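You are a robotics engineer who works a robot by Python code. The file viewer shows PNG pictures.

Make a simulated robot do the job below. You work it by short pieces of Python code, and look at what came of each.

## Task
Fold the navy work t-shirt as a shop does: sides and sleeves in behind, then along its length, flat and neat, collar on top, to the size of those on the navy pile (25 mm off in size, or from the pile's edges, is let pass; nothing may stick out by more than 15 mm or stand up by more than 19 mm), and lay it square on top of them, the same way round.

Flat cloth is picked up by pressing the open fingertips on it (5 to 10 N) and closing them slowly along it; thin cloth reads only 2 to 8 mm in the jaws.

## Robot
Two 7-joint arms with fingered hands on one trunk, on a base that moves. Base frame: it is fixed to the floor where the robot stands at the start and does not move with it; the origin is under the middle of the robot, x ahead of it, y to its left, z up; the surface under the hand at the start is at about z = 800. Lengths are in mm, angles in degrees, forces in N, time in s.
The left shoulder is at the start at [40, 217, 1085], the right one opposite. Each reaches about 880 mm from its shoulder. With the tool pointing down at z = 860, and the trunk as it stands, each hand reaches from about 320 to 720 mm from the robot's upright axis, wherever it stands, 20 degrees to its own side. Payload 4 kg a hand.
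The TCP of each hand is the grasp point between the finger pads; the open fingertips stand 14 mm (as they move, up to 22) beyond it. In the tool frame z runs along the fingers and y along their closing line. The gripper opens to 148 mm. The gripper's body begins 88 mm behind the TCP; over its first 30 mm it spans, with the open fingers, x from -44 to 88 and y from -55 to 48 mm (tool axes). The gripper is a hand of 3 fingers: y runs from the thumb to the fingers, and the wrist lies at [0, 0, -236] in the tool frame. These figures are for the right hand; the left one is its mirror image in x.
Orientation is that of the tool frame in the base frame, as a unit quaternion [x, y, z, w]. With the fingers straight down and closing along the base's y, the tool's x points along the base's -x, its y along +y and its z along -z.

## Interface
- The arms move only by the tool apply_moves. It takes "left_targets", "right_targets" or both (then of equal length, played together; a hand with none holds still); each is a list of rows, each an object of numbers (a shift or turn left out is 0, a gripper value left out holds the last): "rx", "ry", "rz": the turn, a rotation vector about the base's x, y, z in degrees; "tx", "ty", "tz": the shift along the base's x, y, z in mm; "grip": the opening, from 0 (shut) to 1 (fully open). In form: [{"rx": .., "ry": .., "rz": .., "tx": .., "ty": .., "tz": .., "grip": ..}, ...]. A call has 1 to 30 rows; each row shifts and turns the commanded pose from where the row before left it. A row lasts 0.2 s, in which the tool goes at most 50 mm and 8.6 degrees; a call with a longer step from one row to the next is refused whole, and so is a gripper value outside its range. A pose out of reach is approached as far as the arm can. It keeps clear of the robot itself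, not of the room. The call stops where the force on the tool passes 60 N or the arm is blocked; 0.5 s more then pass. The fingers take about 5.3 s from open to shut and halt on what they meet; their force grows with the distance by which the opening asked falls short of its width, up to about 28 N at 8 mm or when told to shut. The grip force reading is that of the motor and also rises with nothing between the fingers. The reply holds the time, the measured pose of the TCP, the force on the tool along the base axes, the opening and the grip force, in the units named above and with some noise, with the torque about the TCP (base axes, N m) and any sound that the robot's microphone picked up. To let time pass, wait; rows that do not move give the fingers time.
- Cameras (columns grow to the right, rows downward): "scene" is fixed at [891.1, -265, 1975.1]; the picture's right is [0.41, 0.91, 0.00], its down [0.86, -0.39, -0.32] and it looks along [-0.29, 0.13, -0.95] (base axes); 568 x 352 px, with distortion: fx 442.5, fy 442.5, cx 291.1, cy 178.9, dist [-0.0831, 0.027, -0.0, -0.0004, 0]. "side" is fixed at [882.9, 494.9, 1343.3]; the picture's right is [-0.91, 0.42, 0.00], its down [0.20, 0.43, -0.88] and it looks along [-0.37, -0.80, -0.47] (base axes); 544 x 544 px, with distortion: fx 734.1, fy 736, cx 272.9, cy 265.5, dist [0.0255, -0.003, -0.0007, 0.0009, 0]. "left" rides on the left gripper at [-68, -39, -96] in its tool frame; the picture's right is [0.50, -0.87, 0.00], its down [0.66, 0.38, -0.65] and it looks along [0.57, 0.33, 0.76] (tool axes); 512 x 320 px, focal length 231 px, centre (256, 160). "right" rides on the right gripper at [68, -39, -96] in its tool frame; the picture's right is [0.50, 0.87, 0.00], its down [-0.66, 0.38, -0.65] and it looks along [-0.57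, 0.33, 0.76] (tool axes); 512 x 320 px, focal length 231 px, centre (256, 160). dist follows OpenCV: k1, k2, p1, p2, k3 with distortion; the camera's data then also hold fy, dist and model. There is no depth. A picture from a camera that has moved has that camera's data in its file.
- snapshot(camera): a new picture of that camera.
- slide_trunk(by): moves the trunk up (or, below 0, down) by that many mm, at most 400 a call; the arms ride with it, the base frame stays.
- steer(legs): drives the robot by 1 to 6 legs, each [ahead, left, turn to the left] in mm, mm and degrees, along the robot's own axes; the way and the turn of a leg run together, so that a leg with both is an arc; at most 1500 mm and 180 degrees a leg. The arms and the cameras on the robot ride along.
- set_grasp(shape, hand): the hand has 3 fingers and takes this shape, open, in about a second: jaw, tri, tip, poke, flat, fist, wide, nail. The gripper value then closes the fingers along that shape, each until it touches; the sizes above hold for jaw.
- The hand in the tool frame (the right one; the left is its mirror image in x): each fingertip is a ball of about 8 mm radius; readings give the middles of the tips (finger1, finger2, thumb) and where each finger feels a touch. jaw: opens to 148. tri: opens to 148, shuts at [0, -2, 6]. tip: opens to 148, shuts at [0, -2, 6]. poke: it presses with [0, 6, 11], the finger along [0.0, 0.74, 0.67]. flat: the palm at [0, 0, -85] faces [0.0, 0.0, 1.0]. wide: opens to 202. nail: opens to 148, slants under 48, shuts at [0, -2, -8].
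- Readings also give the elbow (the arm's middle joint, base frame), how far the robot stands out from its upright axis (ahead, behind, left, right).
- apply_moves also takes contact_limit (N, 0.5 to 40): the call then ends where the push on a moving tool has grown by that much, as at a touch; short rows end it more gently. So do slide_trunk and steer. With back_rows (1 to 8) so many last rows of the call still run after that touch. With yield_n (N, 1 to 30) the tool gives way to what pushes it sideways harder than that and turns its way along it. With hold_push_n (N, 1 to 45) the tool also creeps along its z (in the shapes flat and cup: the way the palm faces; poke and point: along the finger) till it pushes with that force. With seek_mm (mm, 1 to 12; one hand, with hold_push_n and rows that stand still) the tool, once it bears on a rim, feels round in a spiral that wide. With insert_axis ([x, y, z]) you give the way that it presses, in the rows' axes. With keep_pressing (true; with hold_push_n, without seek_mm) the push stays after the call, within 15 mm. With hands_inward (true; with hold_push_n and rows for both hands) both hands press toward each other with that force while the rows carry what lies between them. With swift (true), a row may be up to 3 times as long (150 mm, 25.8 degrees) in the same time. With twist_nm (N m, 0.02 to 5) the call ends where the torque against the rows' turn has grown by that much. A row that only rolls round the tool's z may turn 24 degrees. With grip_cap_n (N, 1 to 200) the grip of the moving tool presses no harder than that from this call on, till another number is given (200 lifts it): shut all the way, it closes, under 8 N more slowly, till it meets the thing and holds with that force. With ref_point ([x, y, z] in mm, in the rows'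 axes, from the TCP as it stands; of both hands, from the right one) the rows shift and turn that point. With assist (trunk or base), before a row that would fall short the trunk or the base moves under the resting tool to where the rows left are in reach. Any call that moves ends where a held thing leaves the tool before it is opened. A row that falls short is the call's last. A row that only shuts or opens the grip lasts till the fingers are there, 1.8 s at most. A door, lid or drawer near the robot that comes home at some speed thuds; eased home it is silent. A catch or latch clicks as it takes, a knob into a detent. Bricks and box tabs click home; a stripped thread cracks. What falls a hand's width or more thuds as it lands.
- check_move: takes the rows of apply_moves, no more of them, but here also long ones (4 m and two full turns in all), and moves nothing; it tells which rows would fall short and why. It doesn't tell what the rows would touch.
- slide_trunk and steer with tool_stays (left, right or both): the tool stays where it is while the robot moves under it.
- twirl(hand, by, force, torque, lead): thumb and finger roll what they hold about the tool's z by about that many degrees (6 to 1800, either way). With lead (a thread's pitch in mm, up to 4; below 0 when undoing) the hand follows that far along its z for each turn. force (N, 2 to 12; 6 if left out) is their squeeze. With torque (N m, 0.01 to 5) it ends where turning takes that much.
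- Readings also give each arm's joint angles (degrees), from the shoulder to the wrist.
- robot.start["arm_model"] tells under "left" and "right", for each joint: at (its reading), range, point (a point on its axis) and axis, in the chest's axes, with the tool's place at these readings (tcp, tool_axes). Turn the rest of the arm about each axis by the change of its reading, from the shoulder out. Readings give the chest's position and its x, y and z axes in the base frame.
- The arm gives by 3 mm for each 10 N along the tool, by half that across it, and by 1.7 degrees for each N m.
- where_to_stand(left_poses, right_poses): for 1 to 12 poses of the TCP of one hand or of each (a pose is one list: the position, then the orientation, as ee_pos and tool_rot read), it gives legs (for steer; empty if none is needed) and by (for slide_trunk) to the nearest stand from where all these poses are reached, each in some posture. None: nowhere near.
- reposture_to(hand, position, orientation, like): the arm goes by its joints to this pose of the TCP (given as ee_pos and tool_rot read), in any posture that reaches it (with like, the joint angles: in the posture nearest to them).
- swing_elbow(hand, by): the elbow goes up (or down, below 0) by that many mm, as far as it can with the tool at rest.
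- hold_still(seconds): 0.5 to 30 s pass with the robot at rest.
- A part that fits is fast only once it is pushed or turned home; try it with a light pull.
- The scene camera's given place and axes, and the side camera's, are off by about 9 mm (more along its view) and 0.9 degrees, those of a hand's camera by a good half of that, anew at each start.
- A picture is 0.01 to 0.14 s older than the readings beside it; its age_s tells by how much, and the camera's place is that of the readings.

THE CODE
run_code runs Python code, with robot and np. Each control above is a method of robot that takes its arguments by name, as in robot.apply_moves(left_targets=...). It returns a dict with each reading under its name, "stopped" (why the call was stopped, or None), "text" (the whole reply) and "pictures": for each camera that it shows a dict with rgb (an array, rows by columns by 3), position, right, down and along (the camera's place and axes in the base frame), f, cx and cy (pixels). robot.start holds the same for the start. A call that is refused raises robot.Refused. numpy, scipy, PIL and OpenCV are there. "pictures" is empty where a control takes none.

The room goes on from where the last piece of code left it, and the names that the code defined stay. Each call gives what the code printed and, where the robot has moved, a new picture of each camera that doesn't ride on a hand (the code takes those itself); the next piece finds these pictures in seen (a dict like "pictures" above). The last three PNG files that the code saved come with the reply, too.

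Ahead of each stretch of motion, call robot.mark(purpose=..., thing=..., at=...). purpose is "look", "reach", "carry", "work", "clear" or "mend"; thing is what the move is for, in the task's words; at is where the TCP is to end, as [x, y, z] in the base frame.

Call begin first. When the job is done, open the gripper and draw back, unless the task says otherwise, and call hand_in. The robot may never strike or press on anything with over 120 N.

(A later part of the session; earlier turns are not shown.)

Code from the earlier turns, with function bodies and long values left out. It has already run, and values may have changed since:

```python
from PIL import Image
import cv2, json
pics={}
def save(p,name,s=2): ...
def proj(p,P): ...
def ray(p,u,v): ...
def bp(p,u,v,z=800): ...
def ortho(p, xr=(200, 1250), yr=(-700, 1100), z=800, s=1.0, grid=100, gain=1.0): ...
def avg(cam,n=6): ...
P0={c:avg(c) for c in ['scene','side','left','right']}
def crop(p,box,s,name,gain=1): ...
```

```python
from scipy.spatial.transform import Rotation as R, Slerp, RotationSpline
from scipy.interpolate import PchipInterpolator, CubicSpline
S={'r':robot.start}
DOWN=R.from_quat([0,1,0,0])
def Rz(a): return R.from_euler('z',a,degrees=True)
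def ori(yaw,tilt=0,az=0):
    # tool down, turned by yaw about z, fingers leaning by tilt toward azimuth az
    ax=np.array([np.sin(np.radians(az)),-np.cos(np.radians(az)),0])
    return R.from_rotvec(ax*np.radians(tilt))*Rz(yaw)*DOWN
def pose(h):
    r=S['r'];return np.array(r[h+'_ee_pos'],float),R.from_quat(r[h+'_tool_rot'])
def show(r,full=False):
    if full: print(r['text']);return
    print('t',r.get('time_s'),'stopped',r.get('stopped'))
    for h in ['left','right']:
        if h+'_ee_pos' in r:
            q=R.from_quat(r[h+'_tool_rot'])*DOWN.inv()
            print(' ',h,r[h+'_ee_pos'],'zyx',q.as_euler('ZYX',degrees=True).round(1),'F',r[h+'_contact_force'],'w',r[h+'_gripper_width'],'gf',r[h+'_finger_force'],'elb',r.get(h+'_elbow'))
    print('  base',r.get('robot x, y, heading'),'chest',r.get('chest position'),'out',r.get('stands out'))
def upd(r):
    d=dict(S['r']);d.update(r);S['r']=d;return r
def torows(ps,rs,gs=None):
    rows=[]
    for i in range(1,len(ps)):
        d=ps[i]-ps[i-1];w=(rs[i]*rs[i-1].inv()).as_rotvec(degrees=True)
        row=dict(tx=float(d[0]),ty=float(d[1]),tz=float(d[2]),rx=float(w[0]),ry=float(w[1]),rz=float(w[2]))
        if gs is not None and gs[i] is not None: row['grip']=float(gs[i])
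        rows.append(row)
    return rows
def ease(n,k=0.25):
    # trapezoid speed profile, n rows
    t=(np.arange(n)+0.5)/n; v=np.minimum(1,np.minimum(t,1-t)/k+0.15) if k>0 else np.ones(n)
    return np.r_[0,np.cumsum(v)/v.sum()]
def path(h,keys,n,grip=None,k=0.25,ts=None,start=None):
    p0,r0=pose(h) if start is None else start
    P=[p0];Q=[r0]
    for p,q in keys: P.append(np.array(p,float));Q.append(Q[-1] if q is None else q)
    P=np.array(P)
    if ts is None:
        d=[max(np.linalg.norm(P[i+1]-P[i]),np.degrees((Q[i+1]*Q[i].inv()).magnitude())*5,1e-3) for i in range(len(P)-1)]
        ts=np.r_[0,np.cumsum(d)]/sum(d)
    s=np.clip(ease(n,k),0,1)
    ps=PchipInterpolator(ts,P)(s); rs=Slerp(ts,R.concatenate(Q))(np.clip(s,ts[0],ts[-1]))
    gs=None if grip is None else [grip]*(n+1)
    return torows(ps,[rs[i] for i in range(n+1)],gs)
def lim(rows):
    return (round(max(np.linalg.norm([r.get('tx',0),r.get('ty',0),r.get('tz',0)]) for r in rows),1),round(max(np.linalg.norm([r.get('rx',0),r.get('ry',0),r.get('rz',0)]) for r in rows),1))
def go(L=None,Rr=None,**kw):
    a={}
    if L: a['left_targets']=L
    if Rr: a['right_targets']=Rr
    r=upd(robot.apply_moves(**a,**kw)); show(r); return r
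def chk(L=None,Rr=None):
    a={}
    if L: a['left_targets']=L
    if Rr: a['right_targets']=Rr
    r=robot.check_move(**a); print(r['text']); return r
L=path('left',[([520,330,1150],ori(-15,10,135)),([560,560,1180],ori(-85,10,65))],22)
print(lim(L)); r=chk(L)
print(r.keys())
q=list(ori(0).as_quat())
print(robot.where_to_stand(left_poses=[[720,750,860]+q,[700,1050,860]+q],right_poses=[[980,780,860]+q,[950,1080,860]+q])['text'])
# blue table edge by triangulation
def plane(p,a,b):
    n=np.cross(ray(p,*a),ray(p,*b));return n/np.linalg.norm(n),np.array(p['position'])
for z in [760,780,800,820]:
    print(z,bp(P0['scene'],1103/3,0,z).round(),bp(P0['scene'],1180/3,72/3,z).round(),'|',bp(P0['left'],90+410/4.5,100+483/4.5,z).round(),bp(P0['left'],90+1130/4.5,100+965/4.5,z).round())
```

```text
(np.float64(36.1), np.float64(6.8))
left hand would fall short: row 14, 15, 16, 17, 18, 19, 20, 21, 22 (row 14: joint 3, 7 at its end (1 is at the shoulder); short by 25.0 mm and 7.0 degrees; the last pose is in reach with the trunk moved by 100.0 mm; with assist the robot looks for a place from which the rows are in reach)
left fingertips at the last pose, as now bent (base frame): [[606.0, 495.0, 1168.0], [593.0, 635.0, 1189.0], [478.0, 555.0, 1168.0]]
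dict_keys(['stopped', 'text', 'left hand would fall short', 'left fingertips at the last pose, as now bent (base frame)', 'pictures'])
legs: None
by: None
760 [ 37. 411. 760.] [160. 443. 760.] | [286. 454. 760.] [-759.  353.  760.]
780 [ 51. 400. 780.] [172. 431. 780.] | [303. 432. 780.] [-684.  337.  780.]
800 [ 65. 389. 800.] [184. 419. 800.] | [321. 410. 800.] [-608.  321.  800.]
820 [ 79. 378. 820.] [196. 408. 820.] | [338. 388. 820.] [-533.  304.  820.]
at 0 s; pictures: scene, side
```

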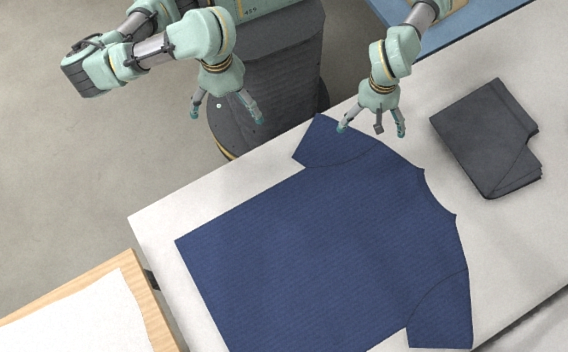

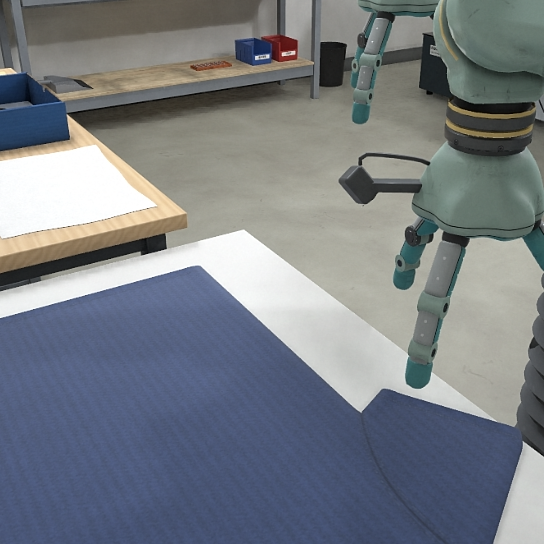

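```python
from scipy.optimize import least_squares
AM=robot.start['arm_model']
def fk(h,q):
    m=AM[h];Rm=np.eye(3);t=np.zeros(3);pts=[]
    for i in range(7):
        a=np.array(m['axis'][i]);a=a/np.linalg.norm(a);p=np.array(m['point'][i])
        pts.append(Rm@p+t)
        Ri=R.from_rotvec(a*np.radians(q[i]-m['at'][i])).as_matrix()
        t=Rm@(p-Ri@p)+t;Rm=Rm@Ri
    return Rm@np.array(m['tcp'])+t,Rm@np.array(m['tool_axes']).T,np.array(pts)
def ik(h,p,rot,q0,base=(0,0,0),cz=1084,wq=0.03):
    Rb=Rz(base[2]).as_matrix();pl=Rb.T@(np.array(p,float)-np.array([base[0],base[1],cz]))-np.array([5,0,0]);Rl=Rb.T@rot.as_matrix()
    rg=np.array(AM[h]['range']);q0=np.clip(np.array(q0,float),rg[:,0]+3.1,rg[:,1]-3.1)
    def f(q):
        a,b,_=fk(h,q);return np.r_[a-pl,R.from_matrix(b@Rl.T).as_rotvec()*300,wq*(q-q0)]
    s=least_squares(f,q0,bounds=(rg[:,0]+3,rg[:,1]-3),max_nfev=60)
    e=f(s.x);pts=fk(h,s.x)[2]
    pts=(pts+np.array([5,0,0]))@Rb.T+np.array([base[0],base[1],cz])
    return s.x,np.linalg.norm(e[:3]),np.degrees(np.linalg.norm(e[3:6])/300),pts
def cam(h,p,rot):
    sg=1 if h=='right' else -1
    M=rot.as_matrix()
    al=np.array([-0.568*sg,0.326,0.756]);rt=np.array([0.5,0.866*sg,0]);dn=np.cross(al,rt)
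    return dict(position=np.array(p)+M@np.array([68*sg,-39,-96]),right=M@rt,down=M@dn,along=M@al,f=230.8,cx=256.,cy=160.)
print(cam('left',*pose('left')))
# finger mask for the open hand, from the start picture
fm=np.zeros((320,512),np.uint8)
for poly in [[(60,62),(105,62),(118,90),(98,160),(130,320),(8,320),(8,160),(45,90)],[(392,62),(445,62),(465,95),(497,160),(497,320),(370,320),(408,160),(392,100)],[(240,224),(268,224),(274,320),(234,320)]]:
    cv2.fillPoly(fm,[np.array(poly)],1)
def vis(c,P):
    uv=proj(c,P);ok=np.isfinite(uv).all(-1);uv=np.nan_to_num(uv,nan=-5)
    ok&=(uv[...,0]>3)&(uv[...,0]<509)&(uv[...,1]>3)&(uv[...,1]<317)
    ii=np.clip(uv.astype(int),0,[511,319]);return ok&(fm[ii[...,1],ii[...,0]]==0),uv
pile=np.array([[x,y,830] for x in np.linspace(680,1020,5) for y in np.linspace(700,1120,5)],float)
room=np.array([[x,y,0] for x in np.linspace(300,1000,4) for y in np.linspace(1900,2600,3)],float)
q0=robot.start['left_joint angles']
res=[]
for p in [(560,620,1250),(600,600,1200),(520,680,1300),(620,640,1250)]:
  for yaw in range(-60,181,20):
    for tilt in [30,45,60,75,90]:
      for az in [30,50,70,90]:
        o=ori(yaw,tilt,az);c=cam('left',p,o);v,uv=vis(c,pile)
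        if v.mean()>0.95:
            res.append((p,yaw,tilt,az,v.mean(),vis(c,room)[0].mean(),np.degrees((o*DOWN.inv()).magnitude()),uv.mean(0).round()))
res.sort(key=lambda r:(-r[5],r[6]));print(len(res))
for r in res[:40]:
    q,e1,e2,_=ik('left',r[0],ori(*r[1:4]),q0);print(r[:4],np.round(r[4:7],2),r[7],q.round(),round(e1),round(e2))
```

```text
{'position': array([ 599.76972746,   57.93626973, 1120.06373027]), 'right': array([-0.498266  , -0.86699827,  0.00099827]), 'down': array([-0.65413961,  0.37669116,  0.65619684]), 'along': array([-0.57016172,  0.32486184, -0.75486184]), 'f': 230.8, 'cx': 256.0, 'cy': 160.0}
135
((560, 620, 1250), 20, 60, 30) [ 1.    1.   62.95] [270.  85.] [ 138.   67. -103.   79. -142.   91.  -91.] 0 0
((600, 600, 1200), 20, 60, 30) [ 1.    1.   62.95] [253.  92.] [ 130.   66. -103.   82. -143.   85.  -81.] 0 0
((520, 680, 1300), 20, 60, 30) [ 0.96  1.   62.95] [298.  76.] [ 147.   66. -105.   65. -137.   92. -107.] 0 0
((620, 640, 1250), 20, 60, 30) [ 1.    1.   62.95] [275. 104.] [ 132.   58. -105.   60. -133.   79.  -93.] 0 0
((620, 640, 1250), 40, 60, 50) [ 1.    1.   71.06] [310.  71.] [ 134.   50. -117.   58. -145.   88.  -74.] 0 0
((560, 620, 1250), 20, 75, 30) [ 1.    1.   77.24] [300. 128.] [ 129.   75.  -95.   93. -154.   80.  -77.] 0 0
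((600, 600, 1200), 20, 75, 30) [ 1.    1.   77.24] [282. 133.] [ 121.   73.  -97.   95. -159.   75.  -66.] 0 0
((620, 640, 1250), 20, 75, 30) [ 1.    1.   77.24] [302. 146.] [ 125.   68.  -98.   78. -149.   69.  -76.] 0 0
((560, 620, 1250), 60, 60, 50) [ 0.96  1.   82.82] [292.  65.] [ 140.   59. -113.   78. -156.  104.  -55.] 0 0
((520, 680, 1300), 60, 60, 50) [ 0.96  1.   82.82] [319.  74.] [ 147.   60. -114.   67. -152.  101.  -68.] 0 0
((560, 620, 1250), 60, 75, 50) [ 0.96  1.   93.2 ] [306. 119.] [ 153.   60. -138.   92. -161.   90.  -30.] 0 0
((600, 600, 1200), 60, 75, 50) [ 0.96  1.   93.2 ] [289. 115.] [ 146.   55. -143.   92. -161.   85.  -17.] 0 0
((620, 640, 1250), 60, 75, 50) [ 0.96  1.   93.2 ] [299. 137.] [ 136.   56. -122.   75. -161.   83.  -35.] 0 0
((600, 600, 1200), 60, 90, 50) [  0.96   1.   104.48] [303. 165.] [ 145.   52. -144.   86. -161.   79.  -14.] 33 11
((560, 620, 1250), 100, 75, 70) [  0.96   1.   118.68] [316. 139.] [ 146.   45. -144.   80. -161.  105.   -4.] 2 0
((600, 600, 1200), 100, 75, 70) [  1.     1.   118.68] [304. 126.] [ 137.   42. -144.   78. -161.  103.    4.] 0 0
((620, 640, 1250), 100, 75, 70) [  1.     1.   118.68] [301. 150.] [ 132.   41. -133.   60. -161.   97.   -8.] 0 0
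((600, 600, 1200), 100, 90, 70) [  0.96   1.   125.93] [304. 177.] [ 132.   36. -144.   67. -161.   99.    6.] 37 10
((520, 680, 1300), 120, 75, 70) [  0.96   1.   133.26] [284. 174.] [ 153.   51. -144.   76. -161.  100.    6.] 0 0
((560, 620, 1250), 140, 75, 90) [  0.96   1.   148.51] [308. 182.] [ 134.   33. -144.   56. -161.  118.   10.] 3 1
((600, 600, 1200), 140, 75, 90) [  1.     1.   148.51] [304. 165.] [ 125.   30. -142.   51. -161.  117.   15.] 0 0
((620, 640, 1250), 140, 75, 90) [  0.96   1.   148.51] [290. 184.] [ 115.   21. -135.   11. -153.   97.    1.] 4 1
((600, 600, 1200), 160, 75, 90) [  0.96   1.   164.16] [257. 171.] [ 125.   30. -142.   51. -161.  117.   35.] 0 0
((620, 640, 1250), 0, 60, 30) [ 0.96  0.92 60.  ] [304.  92.] [ 134.   58. -108.   60. -131.   78. -112.] 0 0
((520, 680, 1300), 40, 60, 30) [ 1.    0.92 71.06] [272.  86.] [ 145.   66. -102.   65. -139.   93.  -88.] 0 0
((620, 640, 1250), 60, 60, 50) [ 1.    0.92 82.82] [284.  85.] [ 132.   50. -113.   58. -148.   90.  -55.] 0 0
((560, 620, 1250), 40, 75, 30) [ 1.    0.92 83.59] [261. 136.] [ 126.   75.  -92.   93. -155.   81.  -58.] 0 0
((520, 680, 1300), 40, 75, 30) [ 1.    0.92 83.59] [287. 138.] [ 134.   76.  -90.   82. -147.   81.  -75.] 0 0
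((520, 680, 1300), 40, 90, 30) [ 1.    0.92 96.72] [301. 188.] [ 125.   84.  -87.   93. -156.   63.  -56.] 0 0
((520, 680, 1300), 80, 60, 50) [ 1.    0.92 96.88] [292.  91.] [ 144.   60. -109.   67. -155.  103.  -50.] 0 0
((560, 620, 1250), 120, 75, 70) [  1.     0.92 133.26] [274. 149.] [ 146.   45. -144.   80. -161.  105.   16.] 2 0
((600, 600, 1200), 120, 75, 70) [  1.     0.92 133.26] [266. 134.] [ 137.   42. -144.   78. -161.  103.   24.] 0 0
((620, 640, 1250), 120, 75, 70) [  0.96   0.92 133.26] [257. 156.] [ 132.   41. -133.   60. -161.   97.   12.] 0 0
((560, 620, 1250), 180, 75, 90) [  1.     0.92 180.  ] [204. 182.] [ 134.   33. -144.   56. -161.  118.   50.] 3 1
((600, 600, 1200), 180, 90, 90) [  0.96   0.92 180.  ] [177. 201.] [ 110.   20. -144.   21. -161.  106.   53.] 35 5
((520, 680, 1300), 180, 75, 90) [  0.96   0.92 180.  ] [192. 209.] [ 139.   37. -144.   51. -161.  112.   43.] 4 1
((600, 600, 1200), 0, 60, 30) [ 0.96  0.83 60.  ] [280.  88.] [ 132.   66. -107.   82. -142.   83. -100.] 0 0
((600, 600, 1200), 20, 90, 30) [ 0.96  0.83 91.73] [308. 176.] [ 154.   71. -144.   96. -161.   53.  -39.] 17 7
((560, 620, 1250), 40, 90, 30) [ 0.96  0.83 96.72] [274. 184.] [ 164.   76. -144.  100. -161.   58.  -29.] 7 3
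((520, 680, 1300), 80, 75, 50) [  1.     0.83 105.15] [290. 144.] [ 153.   66. -125.   84. -161.   90.  -30.] 0 0
at 0 s; pictures: none, as the robot has not moved
```

```python
A=([480,440,1180],ori(20,0,0));B=([620,640,1250],ori(20,60,30))
L1=path('left',[A],11);L2=path('left',[B],10,start=(np.array(A[0],float),A[1]))
print(lim(L1),lim(L2));r=chk(L1+L2)
```

```text
(np.float64(42.0), np.float64(2.2)) (np.float64(31.0), np.float64(7.3))
every row is in reach
left fingertips at the last pose, as now bent (base frame): [[642.0, 687.0, 1315.0], [570.0, 673.0, 1194.0], [657.0, 570.0, 1236.0]]
at 0 s; pictures: scene, side
```

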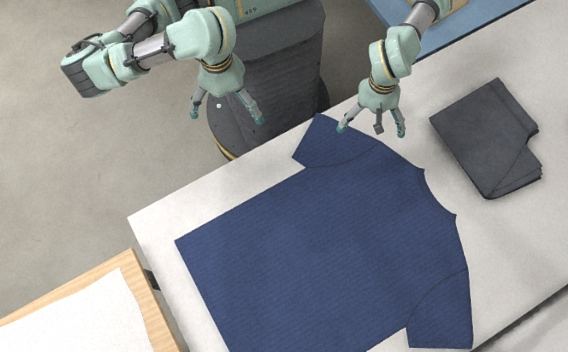

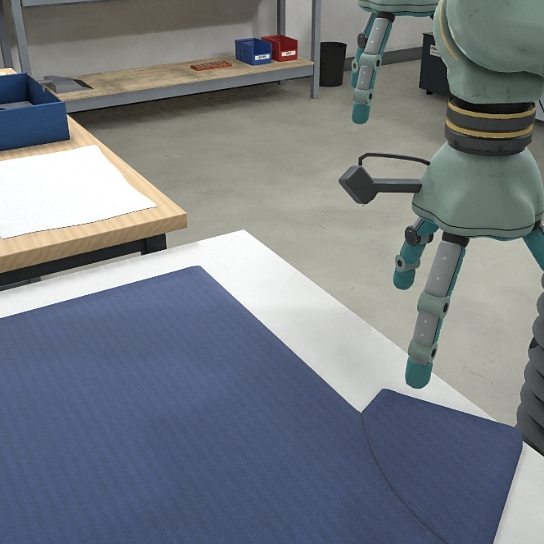

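```python
robot.mark(purpose='look',thing='navy pile',at=[620,640,1250])
go(L1)
PA=avg('left',4)
go(path('left',[B],10))
PB=avg('left',8);PBr=avg('right',6);PBs=avg('scene',6)
save(PA,'a.png',3);save(PB,'b.png',3);save(PBr,'c.png',3)
```

```text
t 3.5 stopped None
  left [478.8, 440.9, 1180.6] zyx [19.9 -0.1 -0.1] F [0.7, 0.3, 0.9] w 147.8 gf 0.2 elb [216.0, 447.0, 1310.0]
  right [404.2, -203.2, 1121.3] zyx [ 0.2 -0.   0.1] F [0.9, 0.1, -0.4] w 147.8 gf 0.0 elb [289.0, -434.0, 1244.0]
  base [0.4, -2.2, 0.0] chest [4.3, 0.7, 1084.2] out [580.0, 280.0, 520.0, 500.0]
t 6.1 stopped None
  left [619.6, 640.6, 1250.6] zyx [ 10.9 -58.3  16.3] F [-0.3, -2.0, 2.8] w 147.8 gf 0.0 elb [195.0, 512.0, 1236.0]
  right [404.3, -202.8, 1121.3] zyx [0.2 0.  0. ] F [0.9, -0.3, -0.2] w 147.8 gf 0.1 elb [289.0, -434.0, 1244.0]
  base [0.4, -2.2, 0.0] chest [4.3, 1.1, 1084.2] out [670.0, 280.0, 700.0, 500.0]
at 6 s; pictures: scene, side, a.png, b.png, c.png
```

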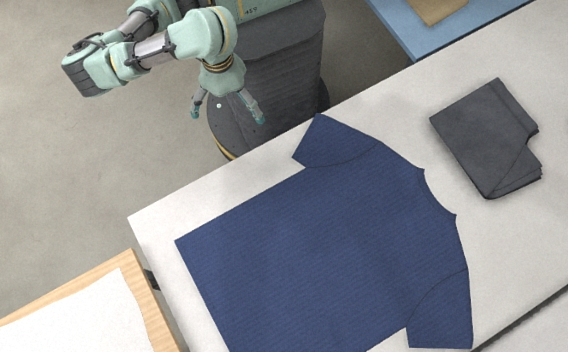

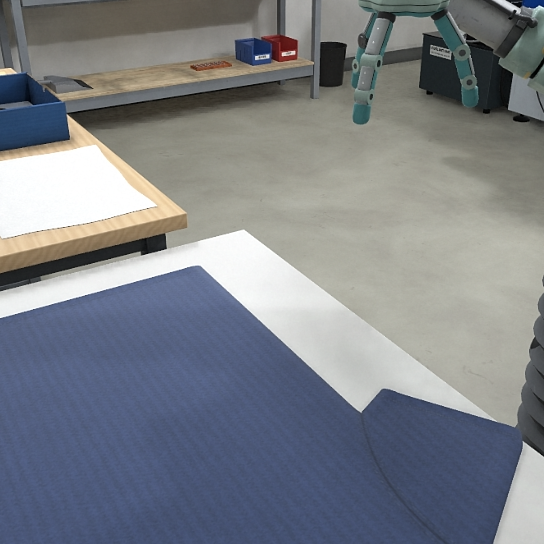

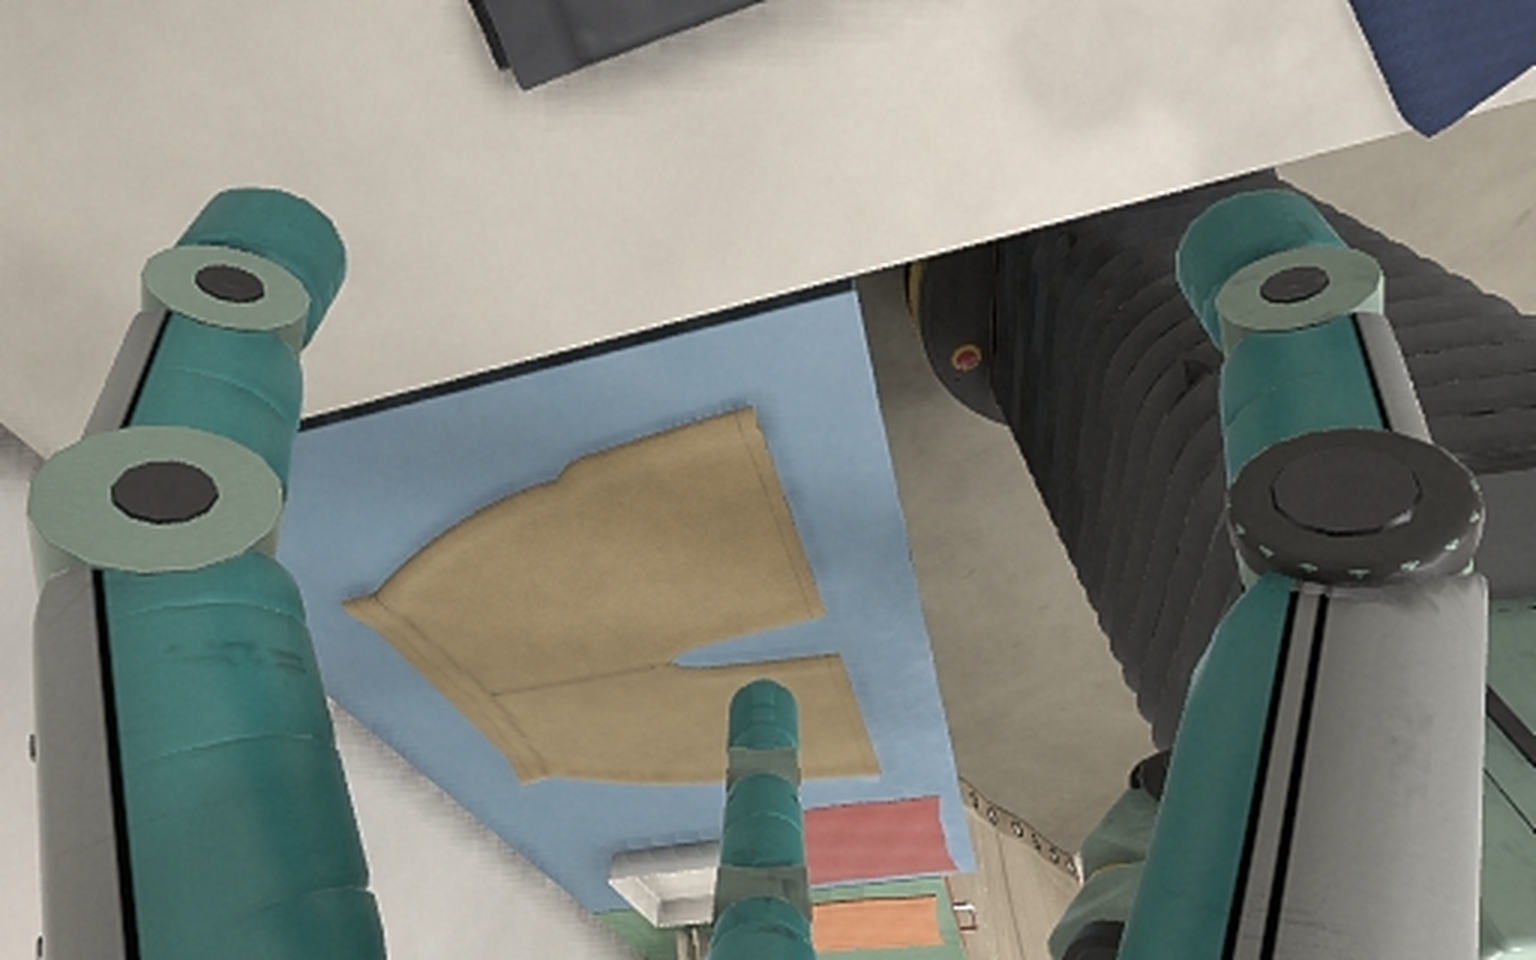

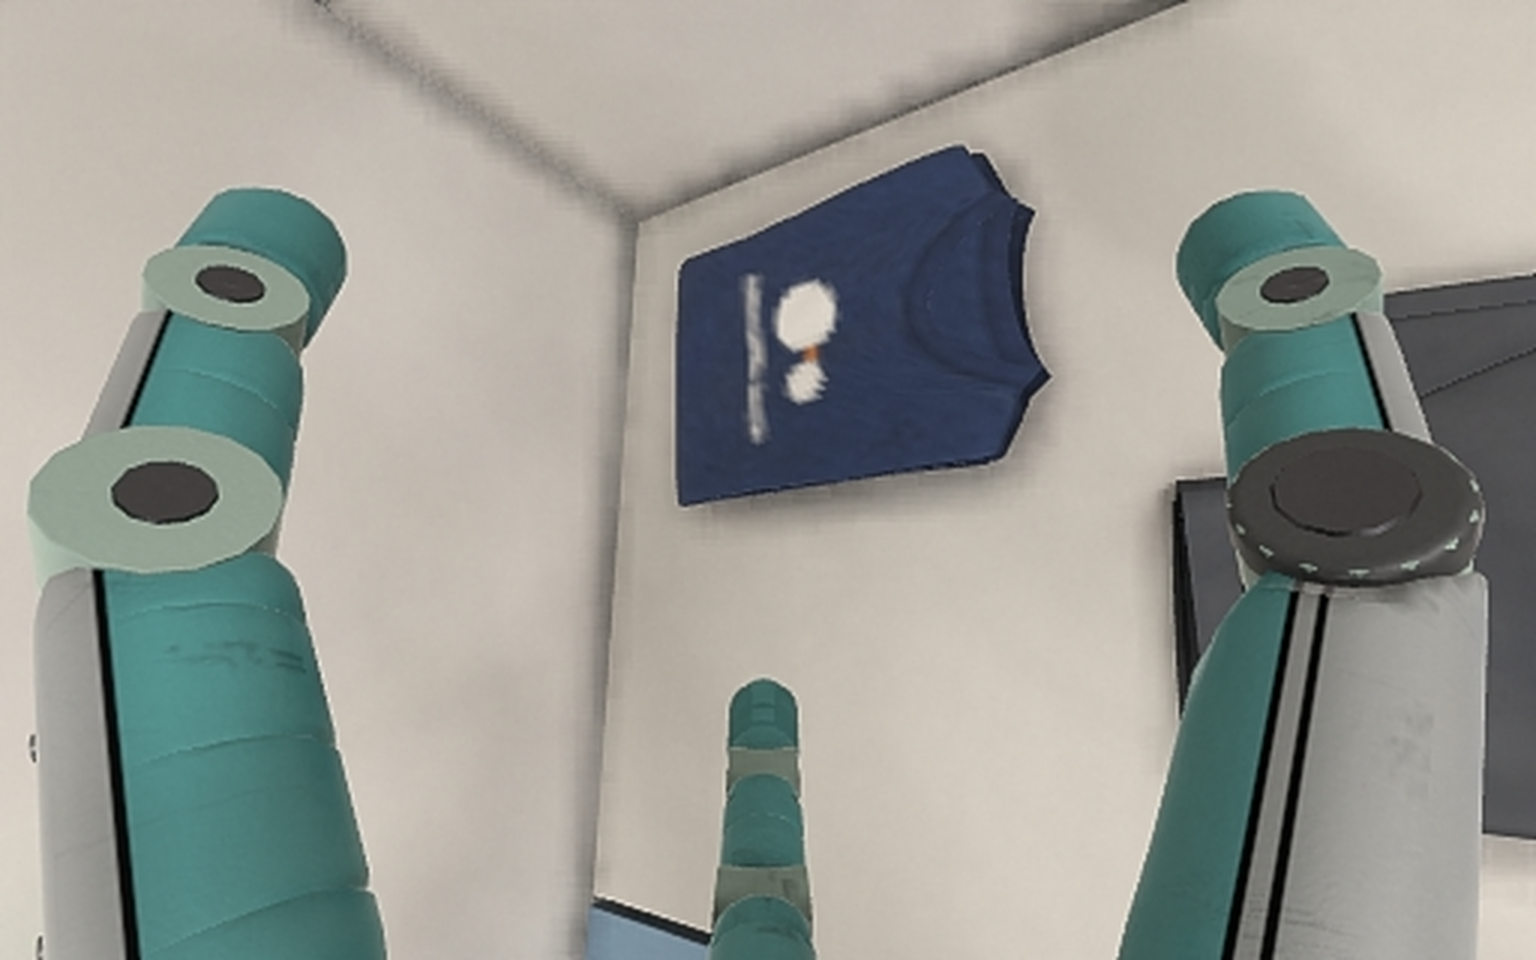

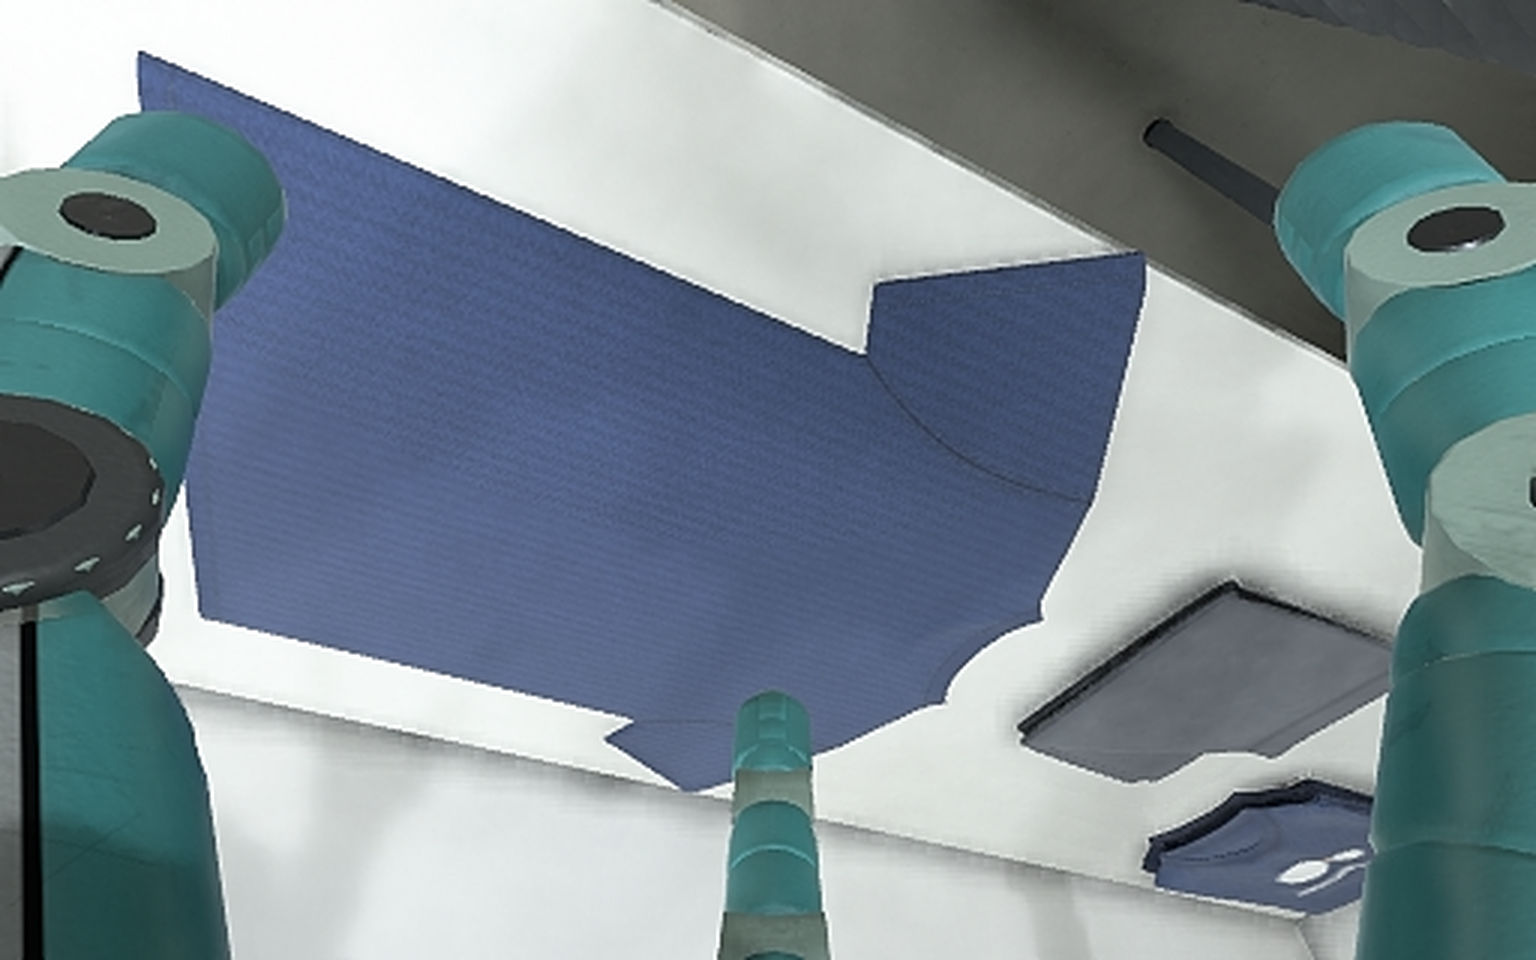

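```python
def tri(*obs):
    A=np.zeros((3,3));b=np.zeros(3);rs=[]
    for p,u,v in obs:
        d=ray(p,u,v);M=np.eye(3)-np.outer(d,d);A+=M;b+=M@np.array(p['position']);rs.append((M,np.array(p['position'])))
    X=np.linalg.solve(A,b);return X.round(1),[round(float(np.linalg.norm(M@(X-o))),1) for M,o in rs]
crop(PB,(210,30,370,185),8,'a.png',1.6)
crop(PBr,(360,245,470,315),12,'b.png',1.3)
Image.fromarray(ortho(PB,xr=(500,1150),yr=(600,1250),z=830,s=1.8,grid=50,gain=1.4)).save('c.png')
```

```text
at 6 s; pictures: a.png, b.png, c.png
```

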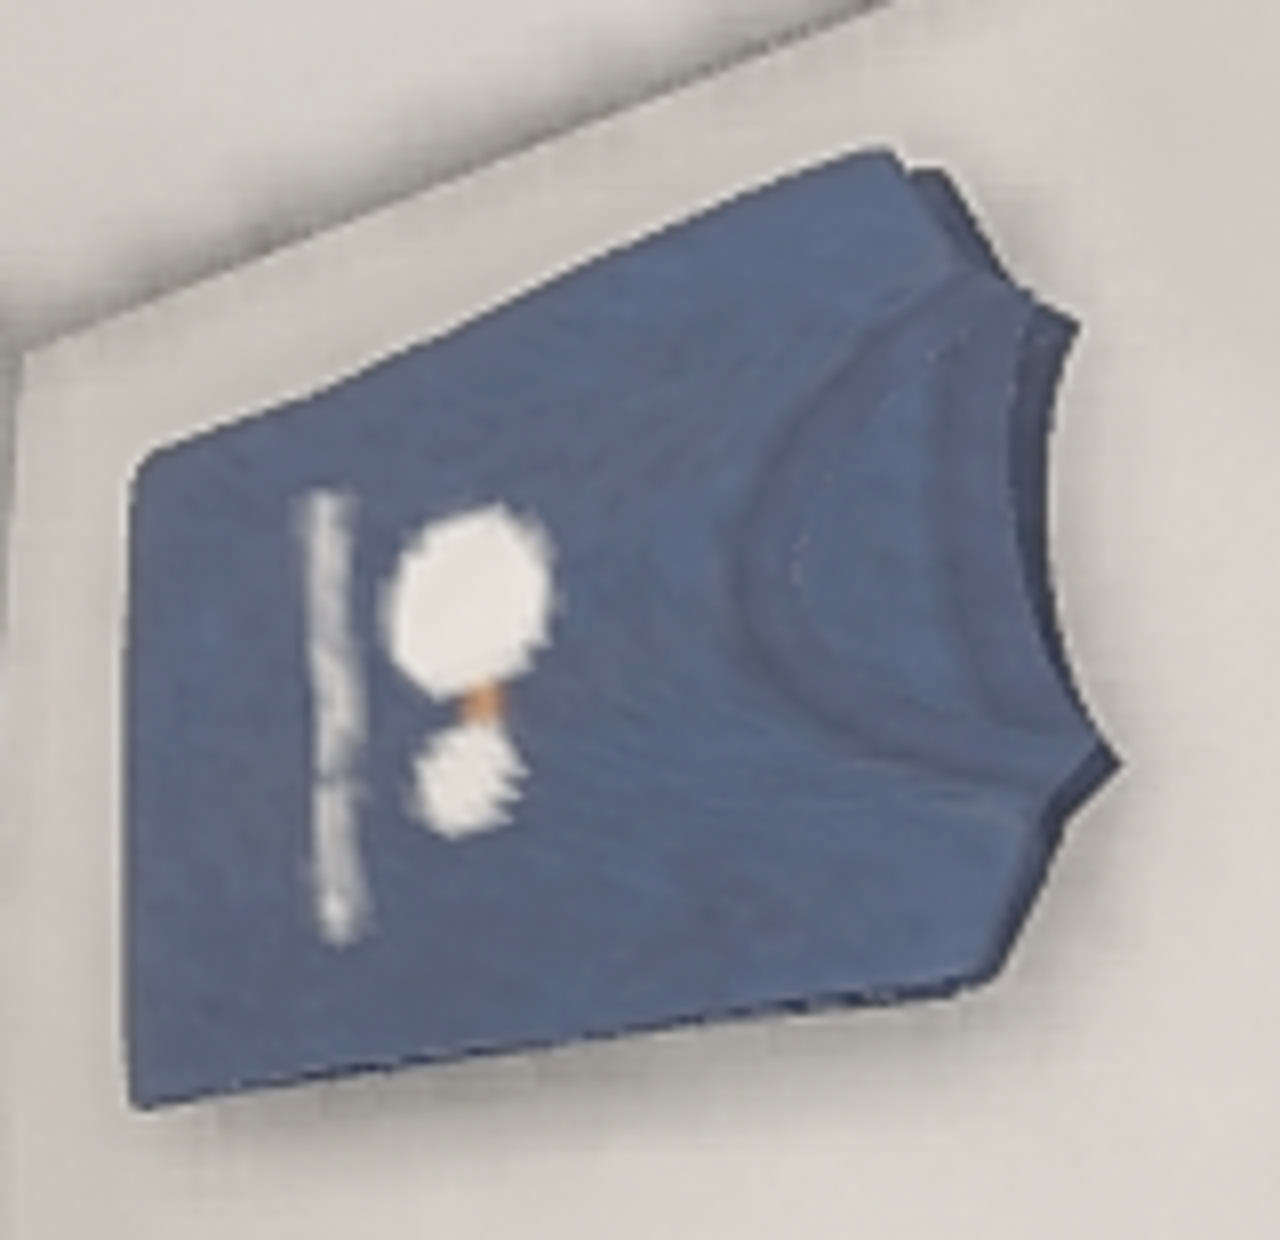

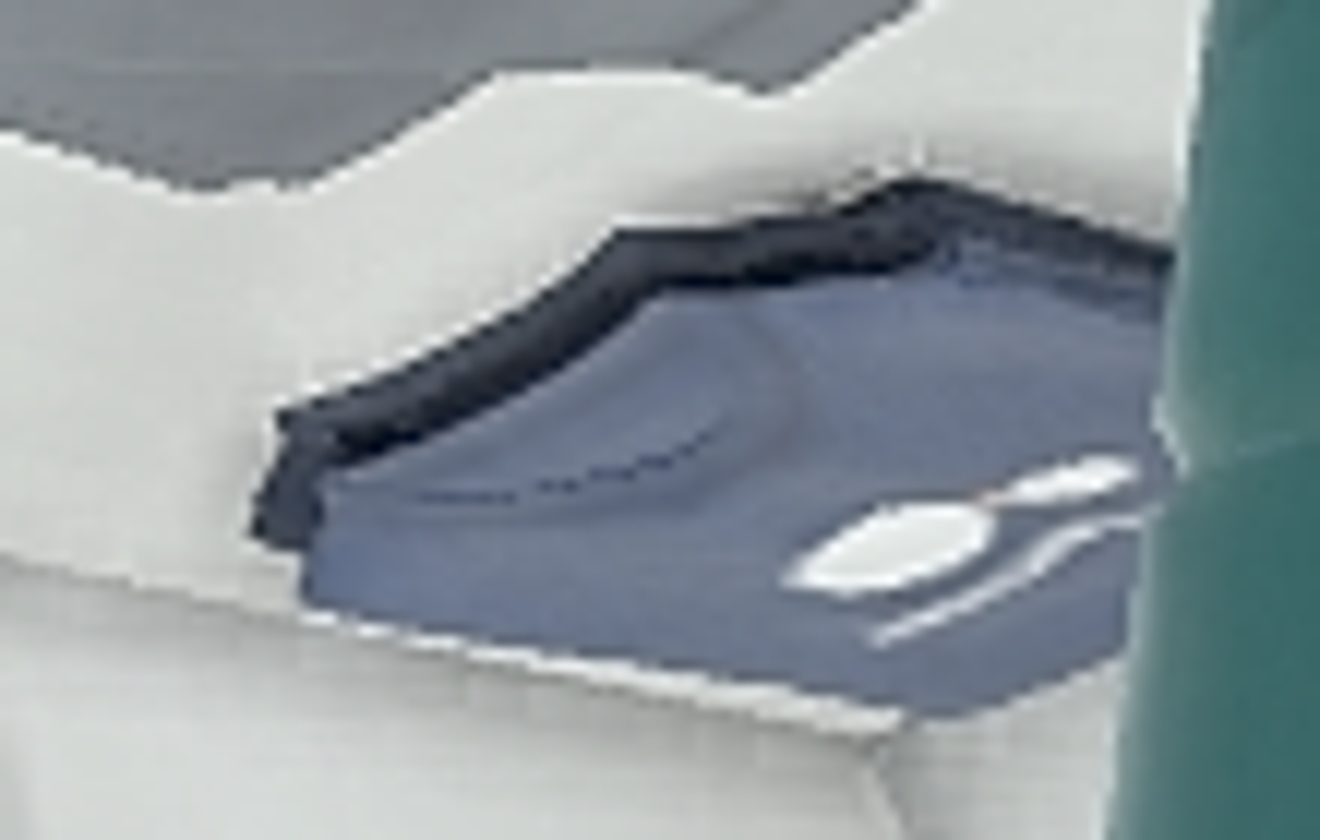

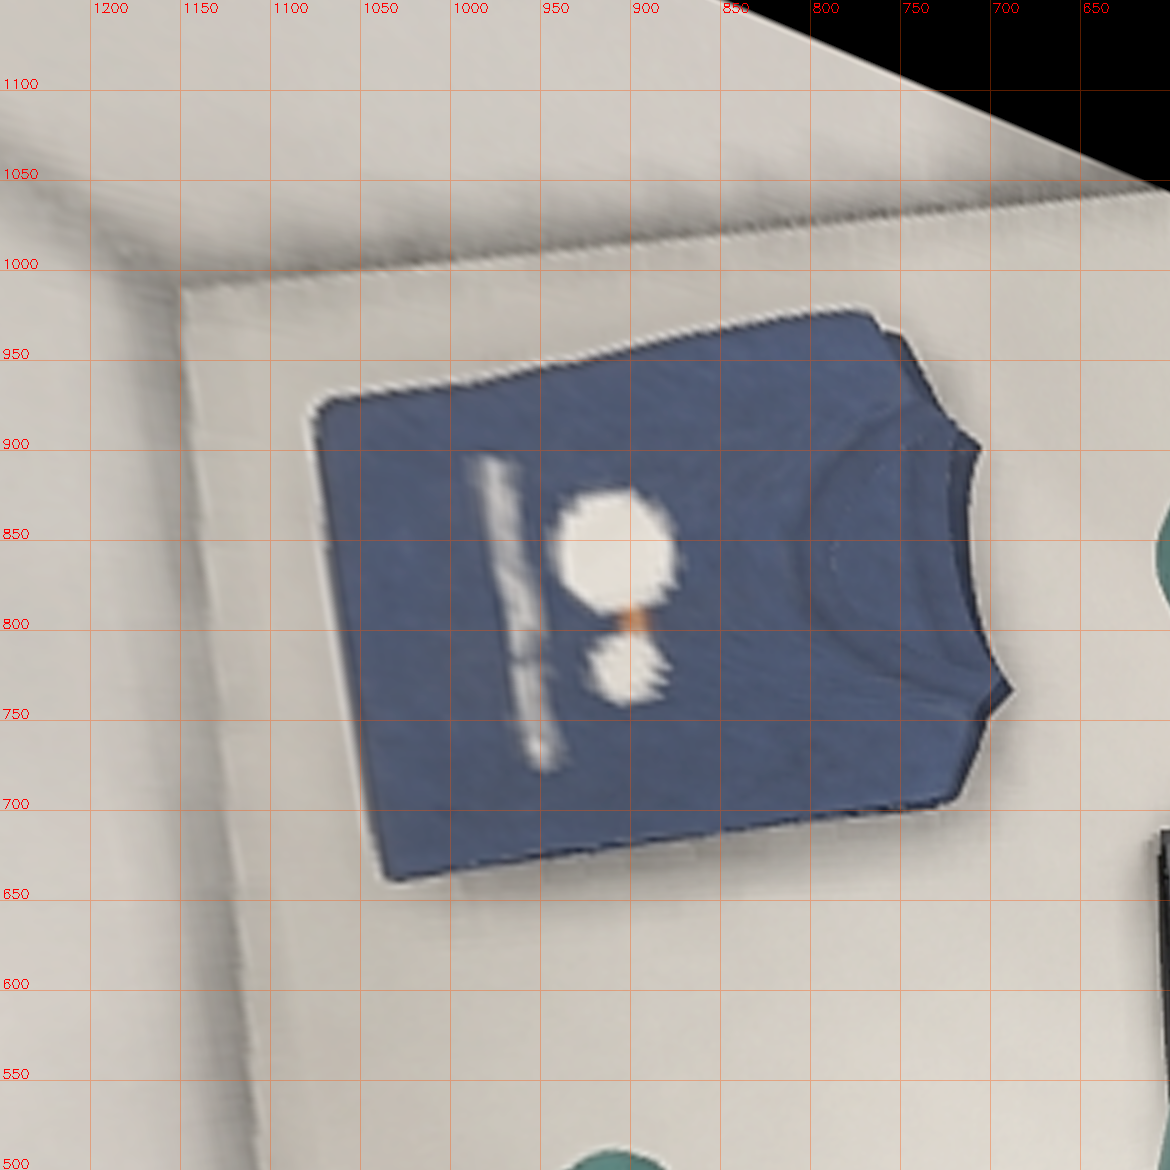

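```python
crop(PBs,(180,0,460,180),5.5,'a.png',1.7)
crop(PA,(270,30,512,320),4,'b.png',1.8)
crop(PBr,(200,0,512,140),5,'c.png',1.8)
```

```text
at 6 s; pictures: a.png, b.png, c.png
```

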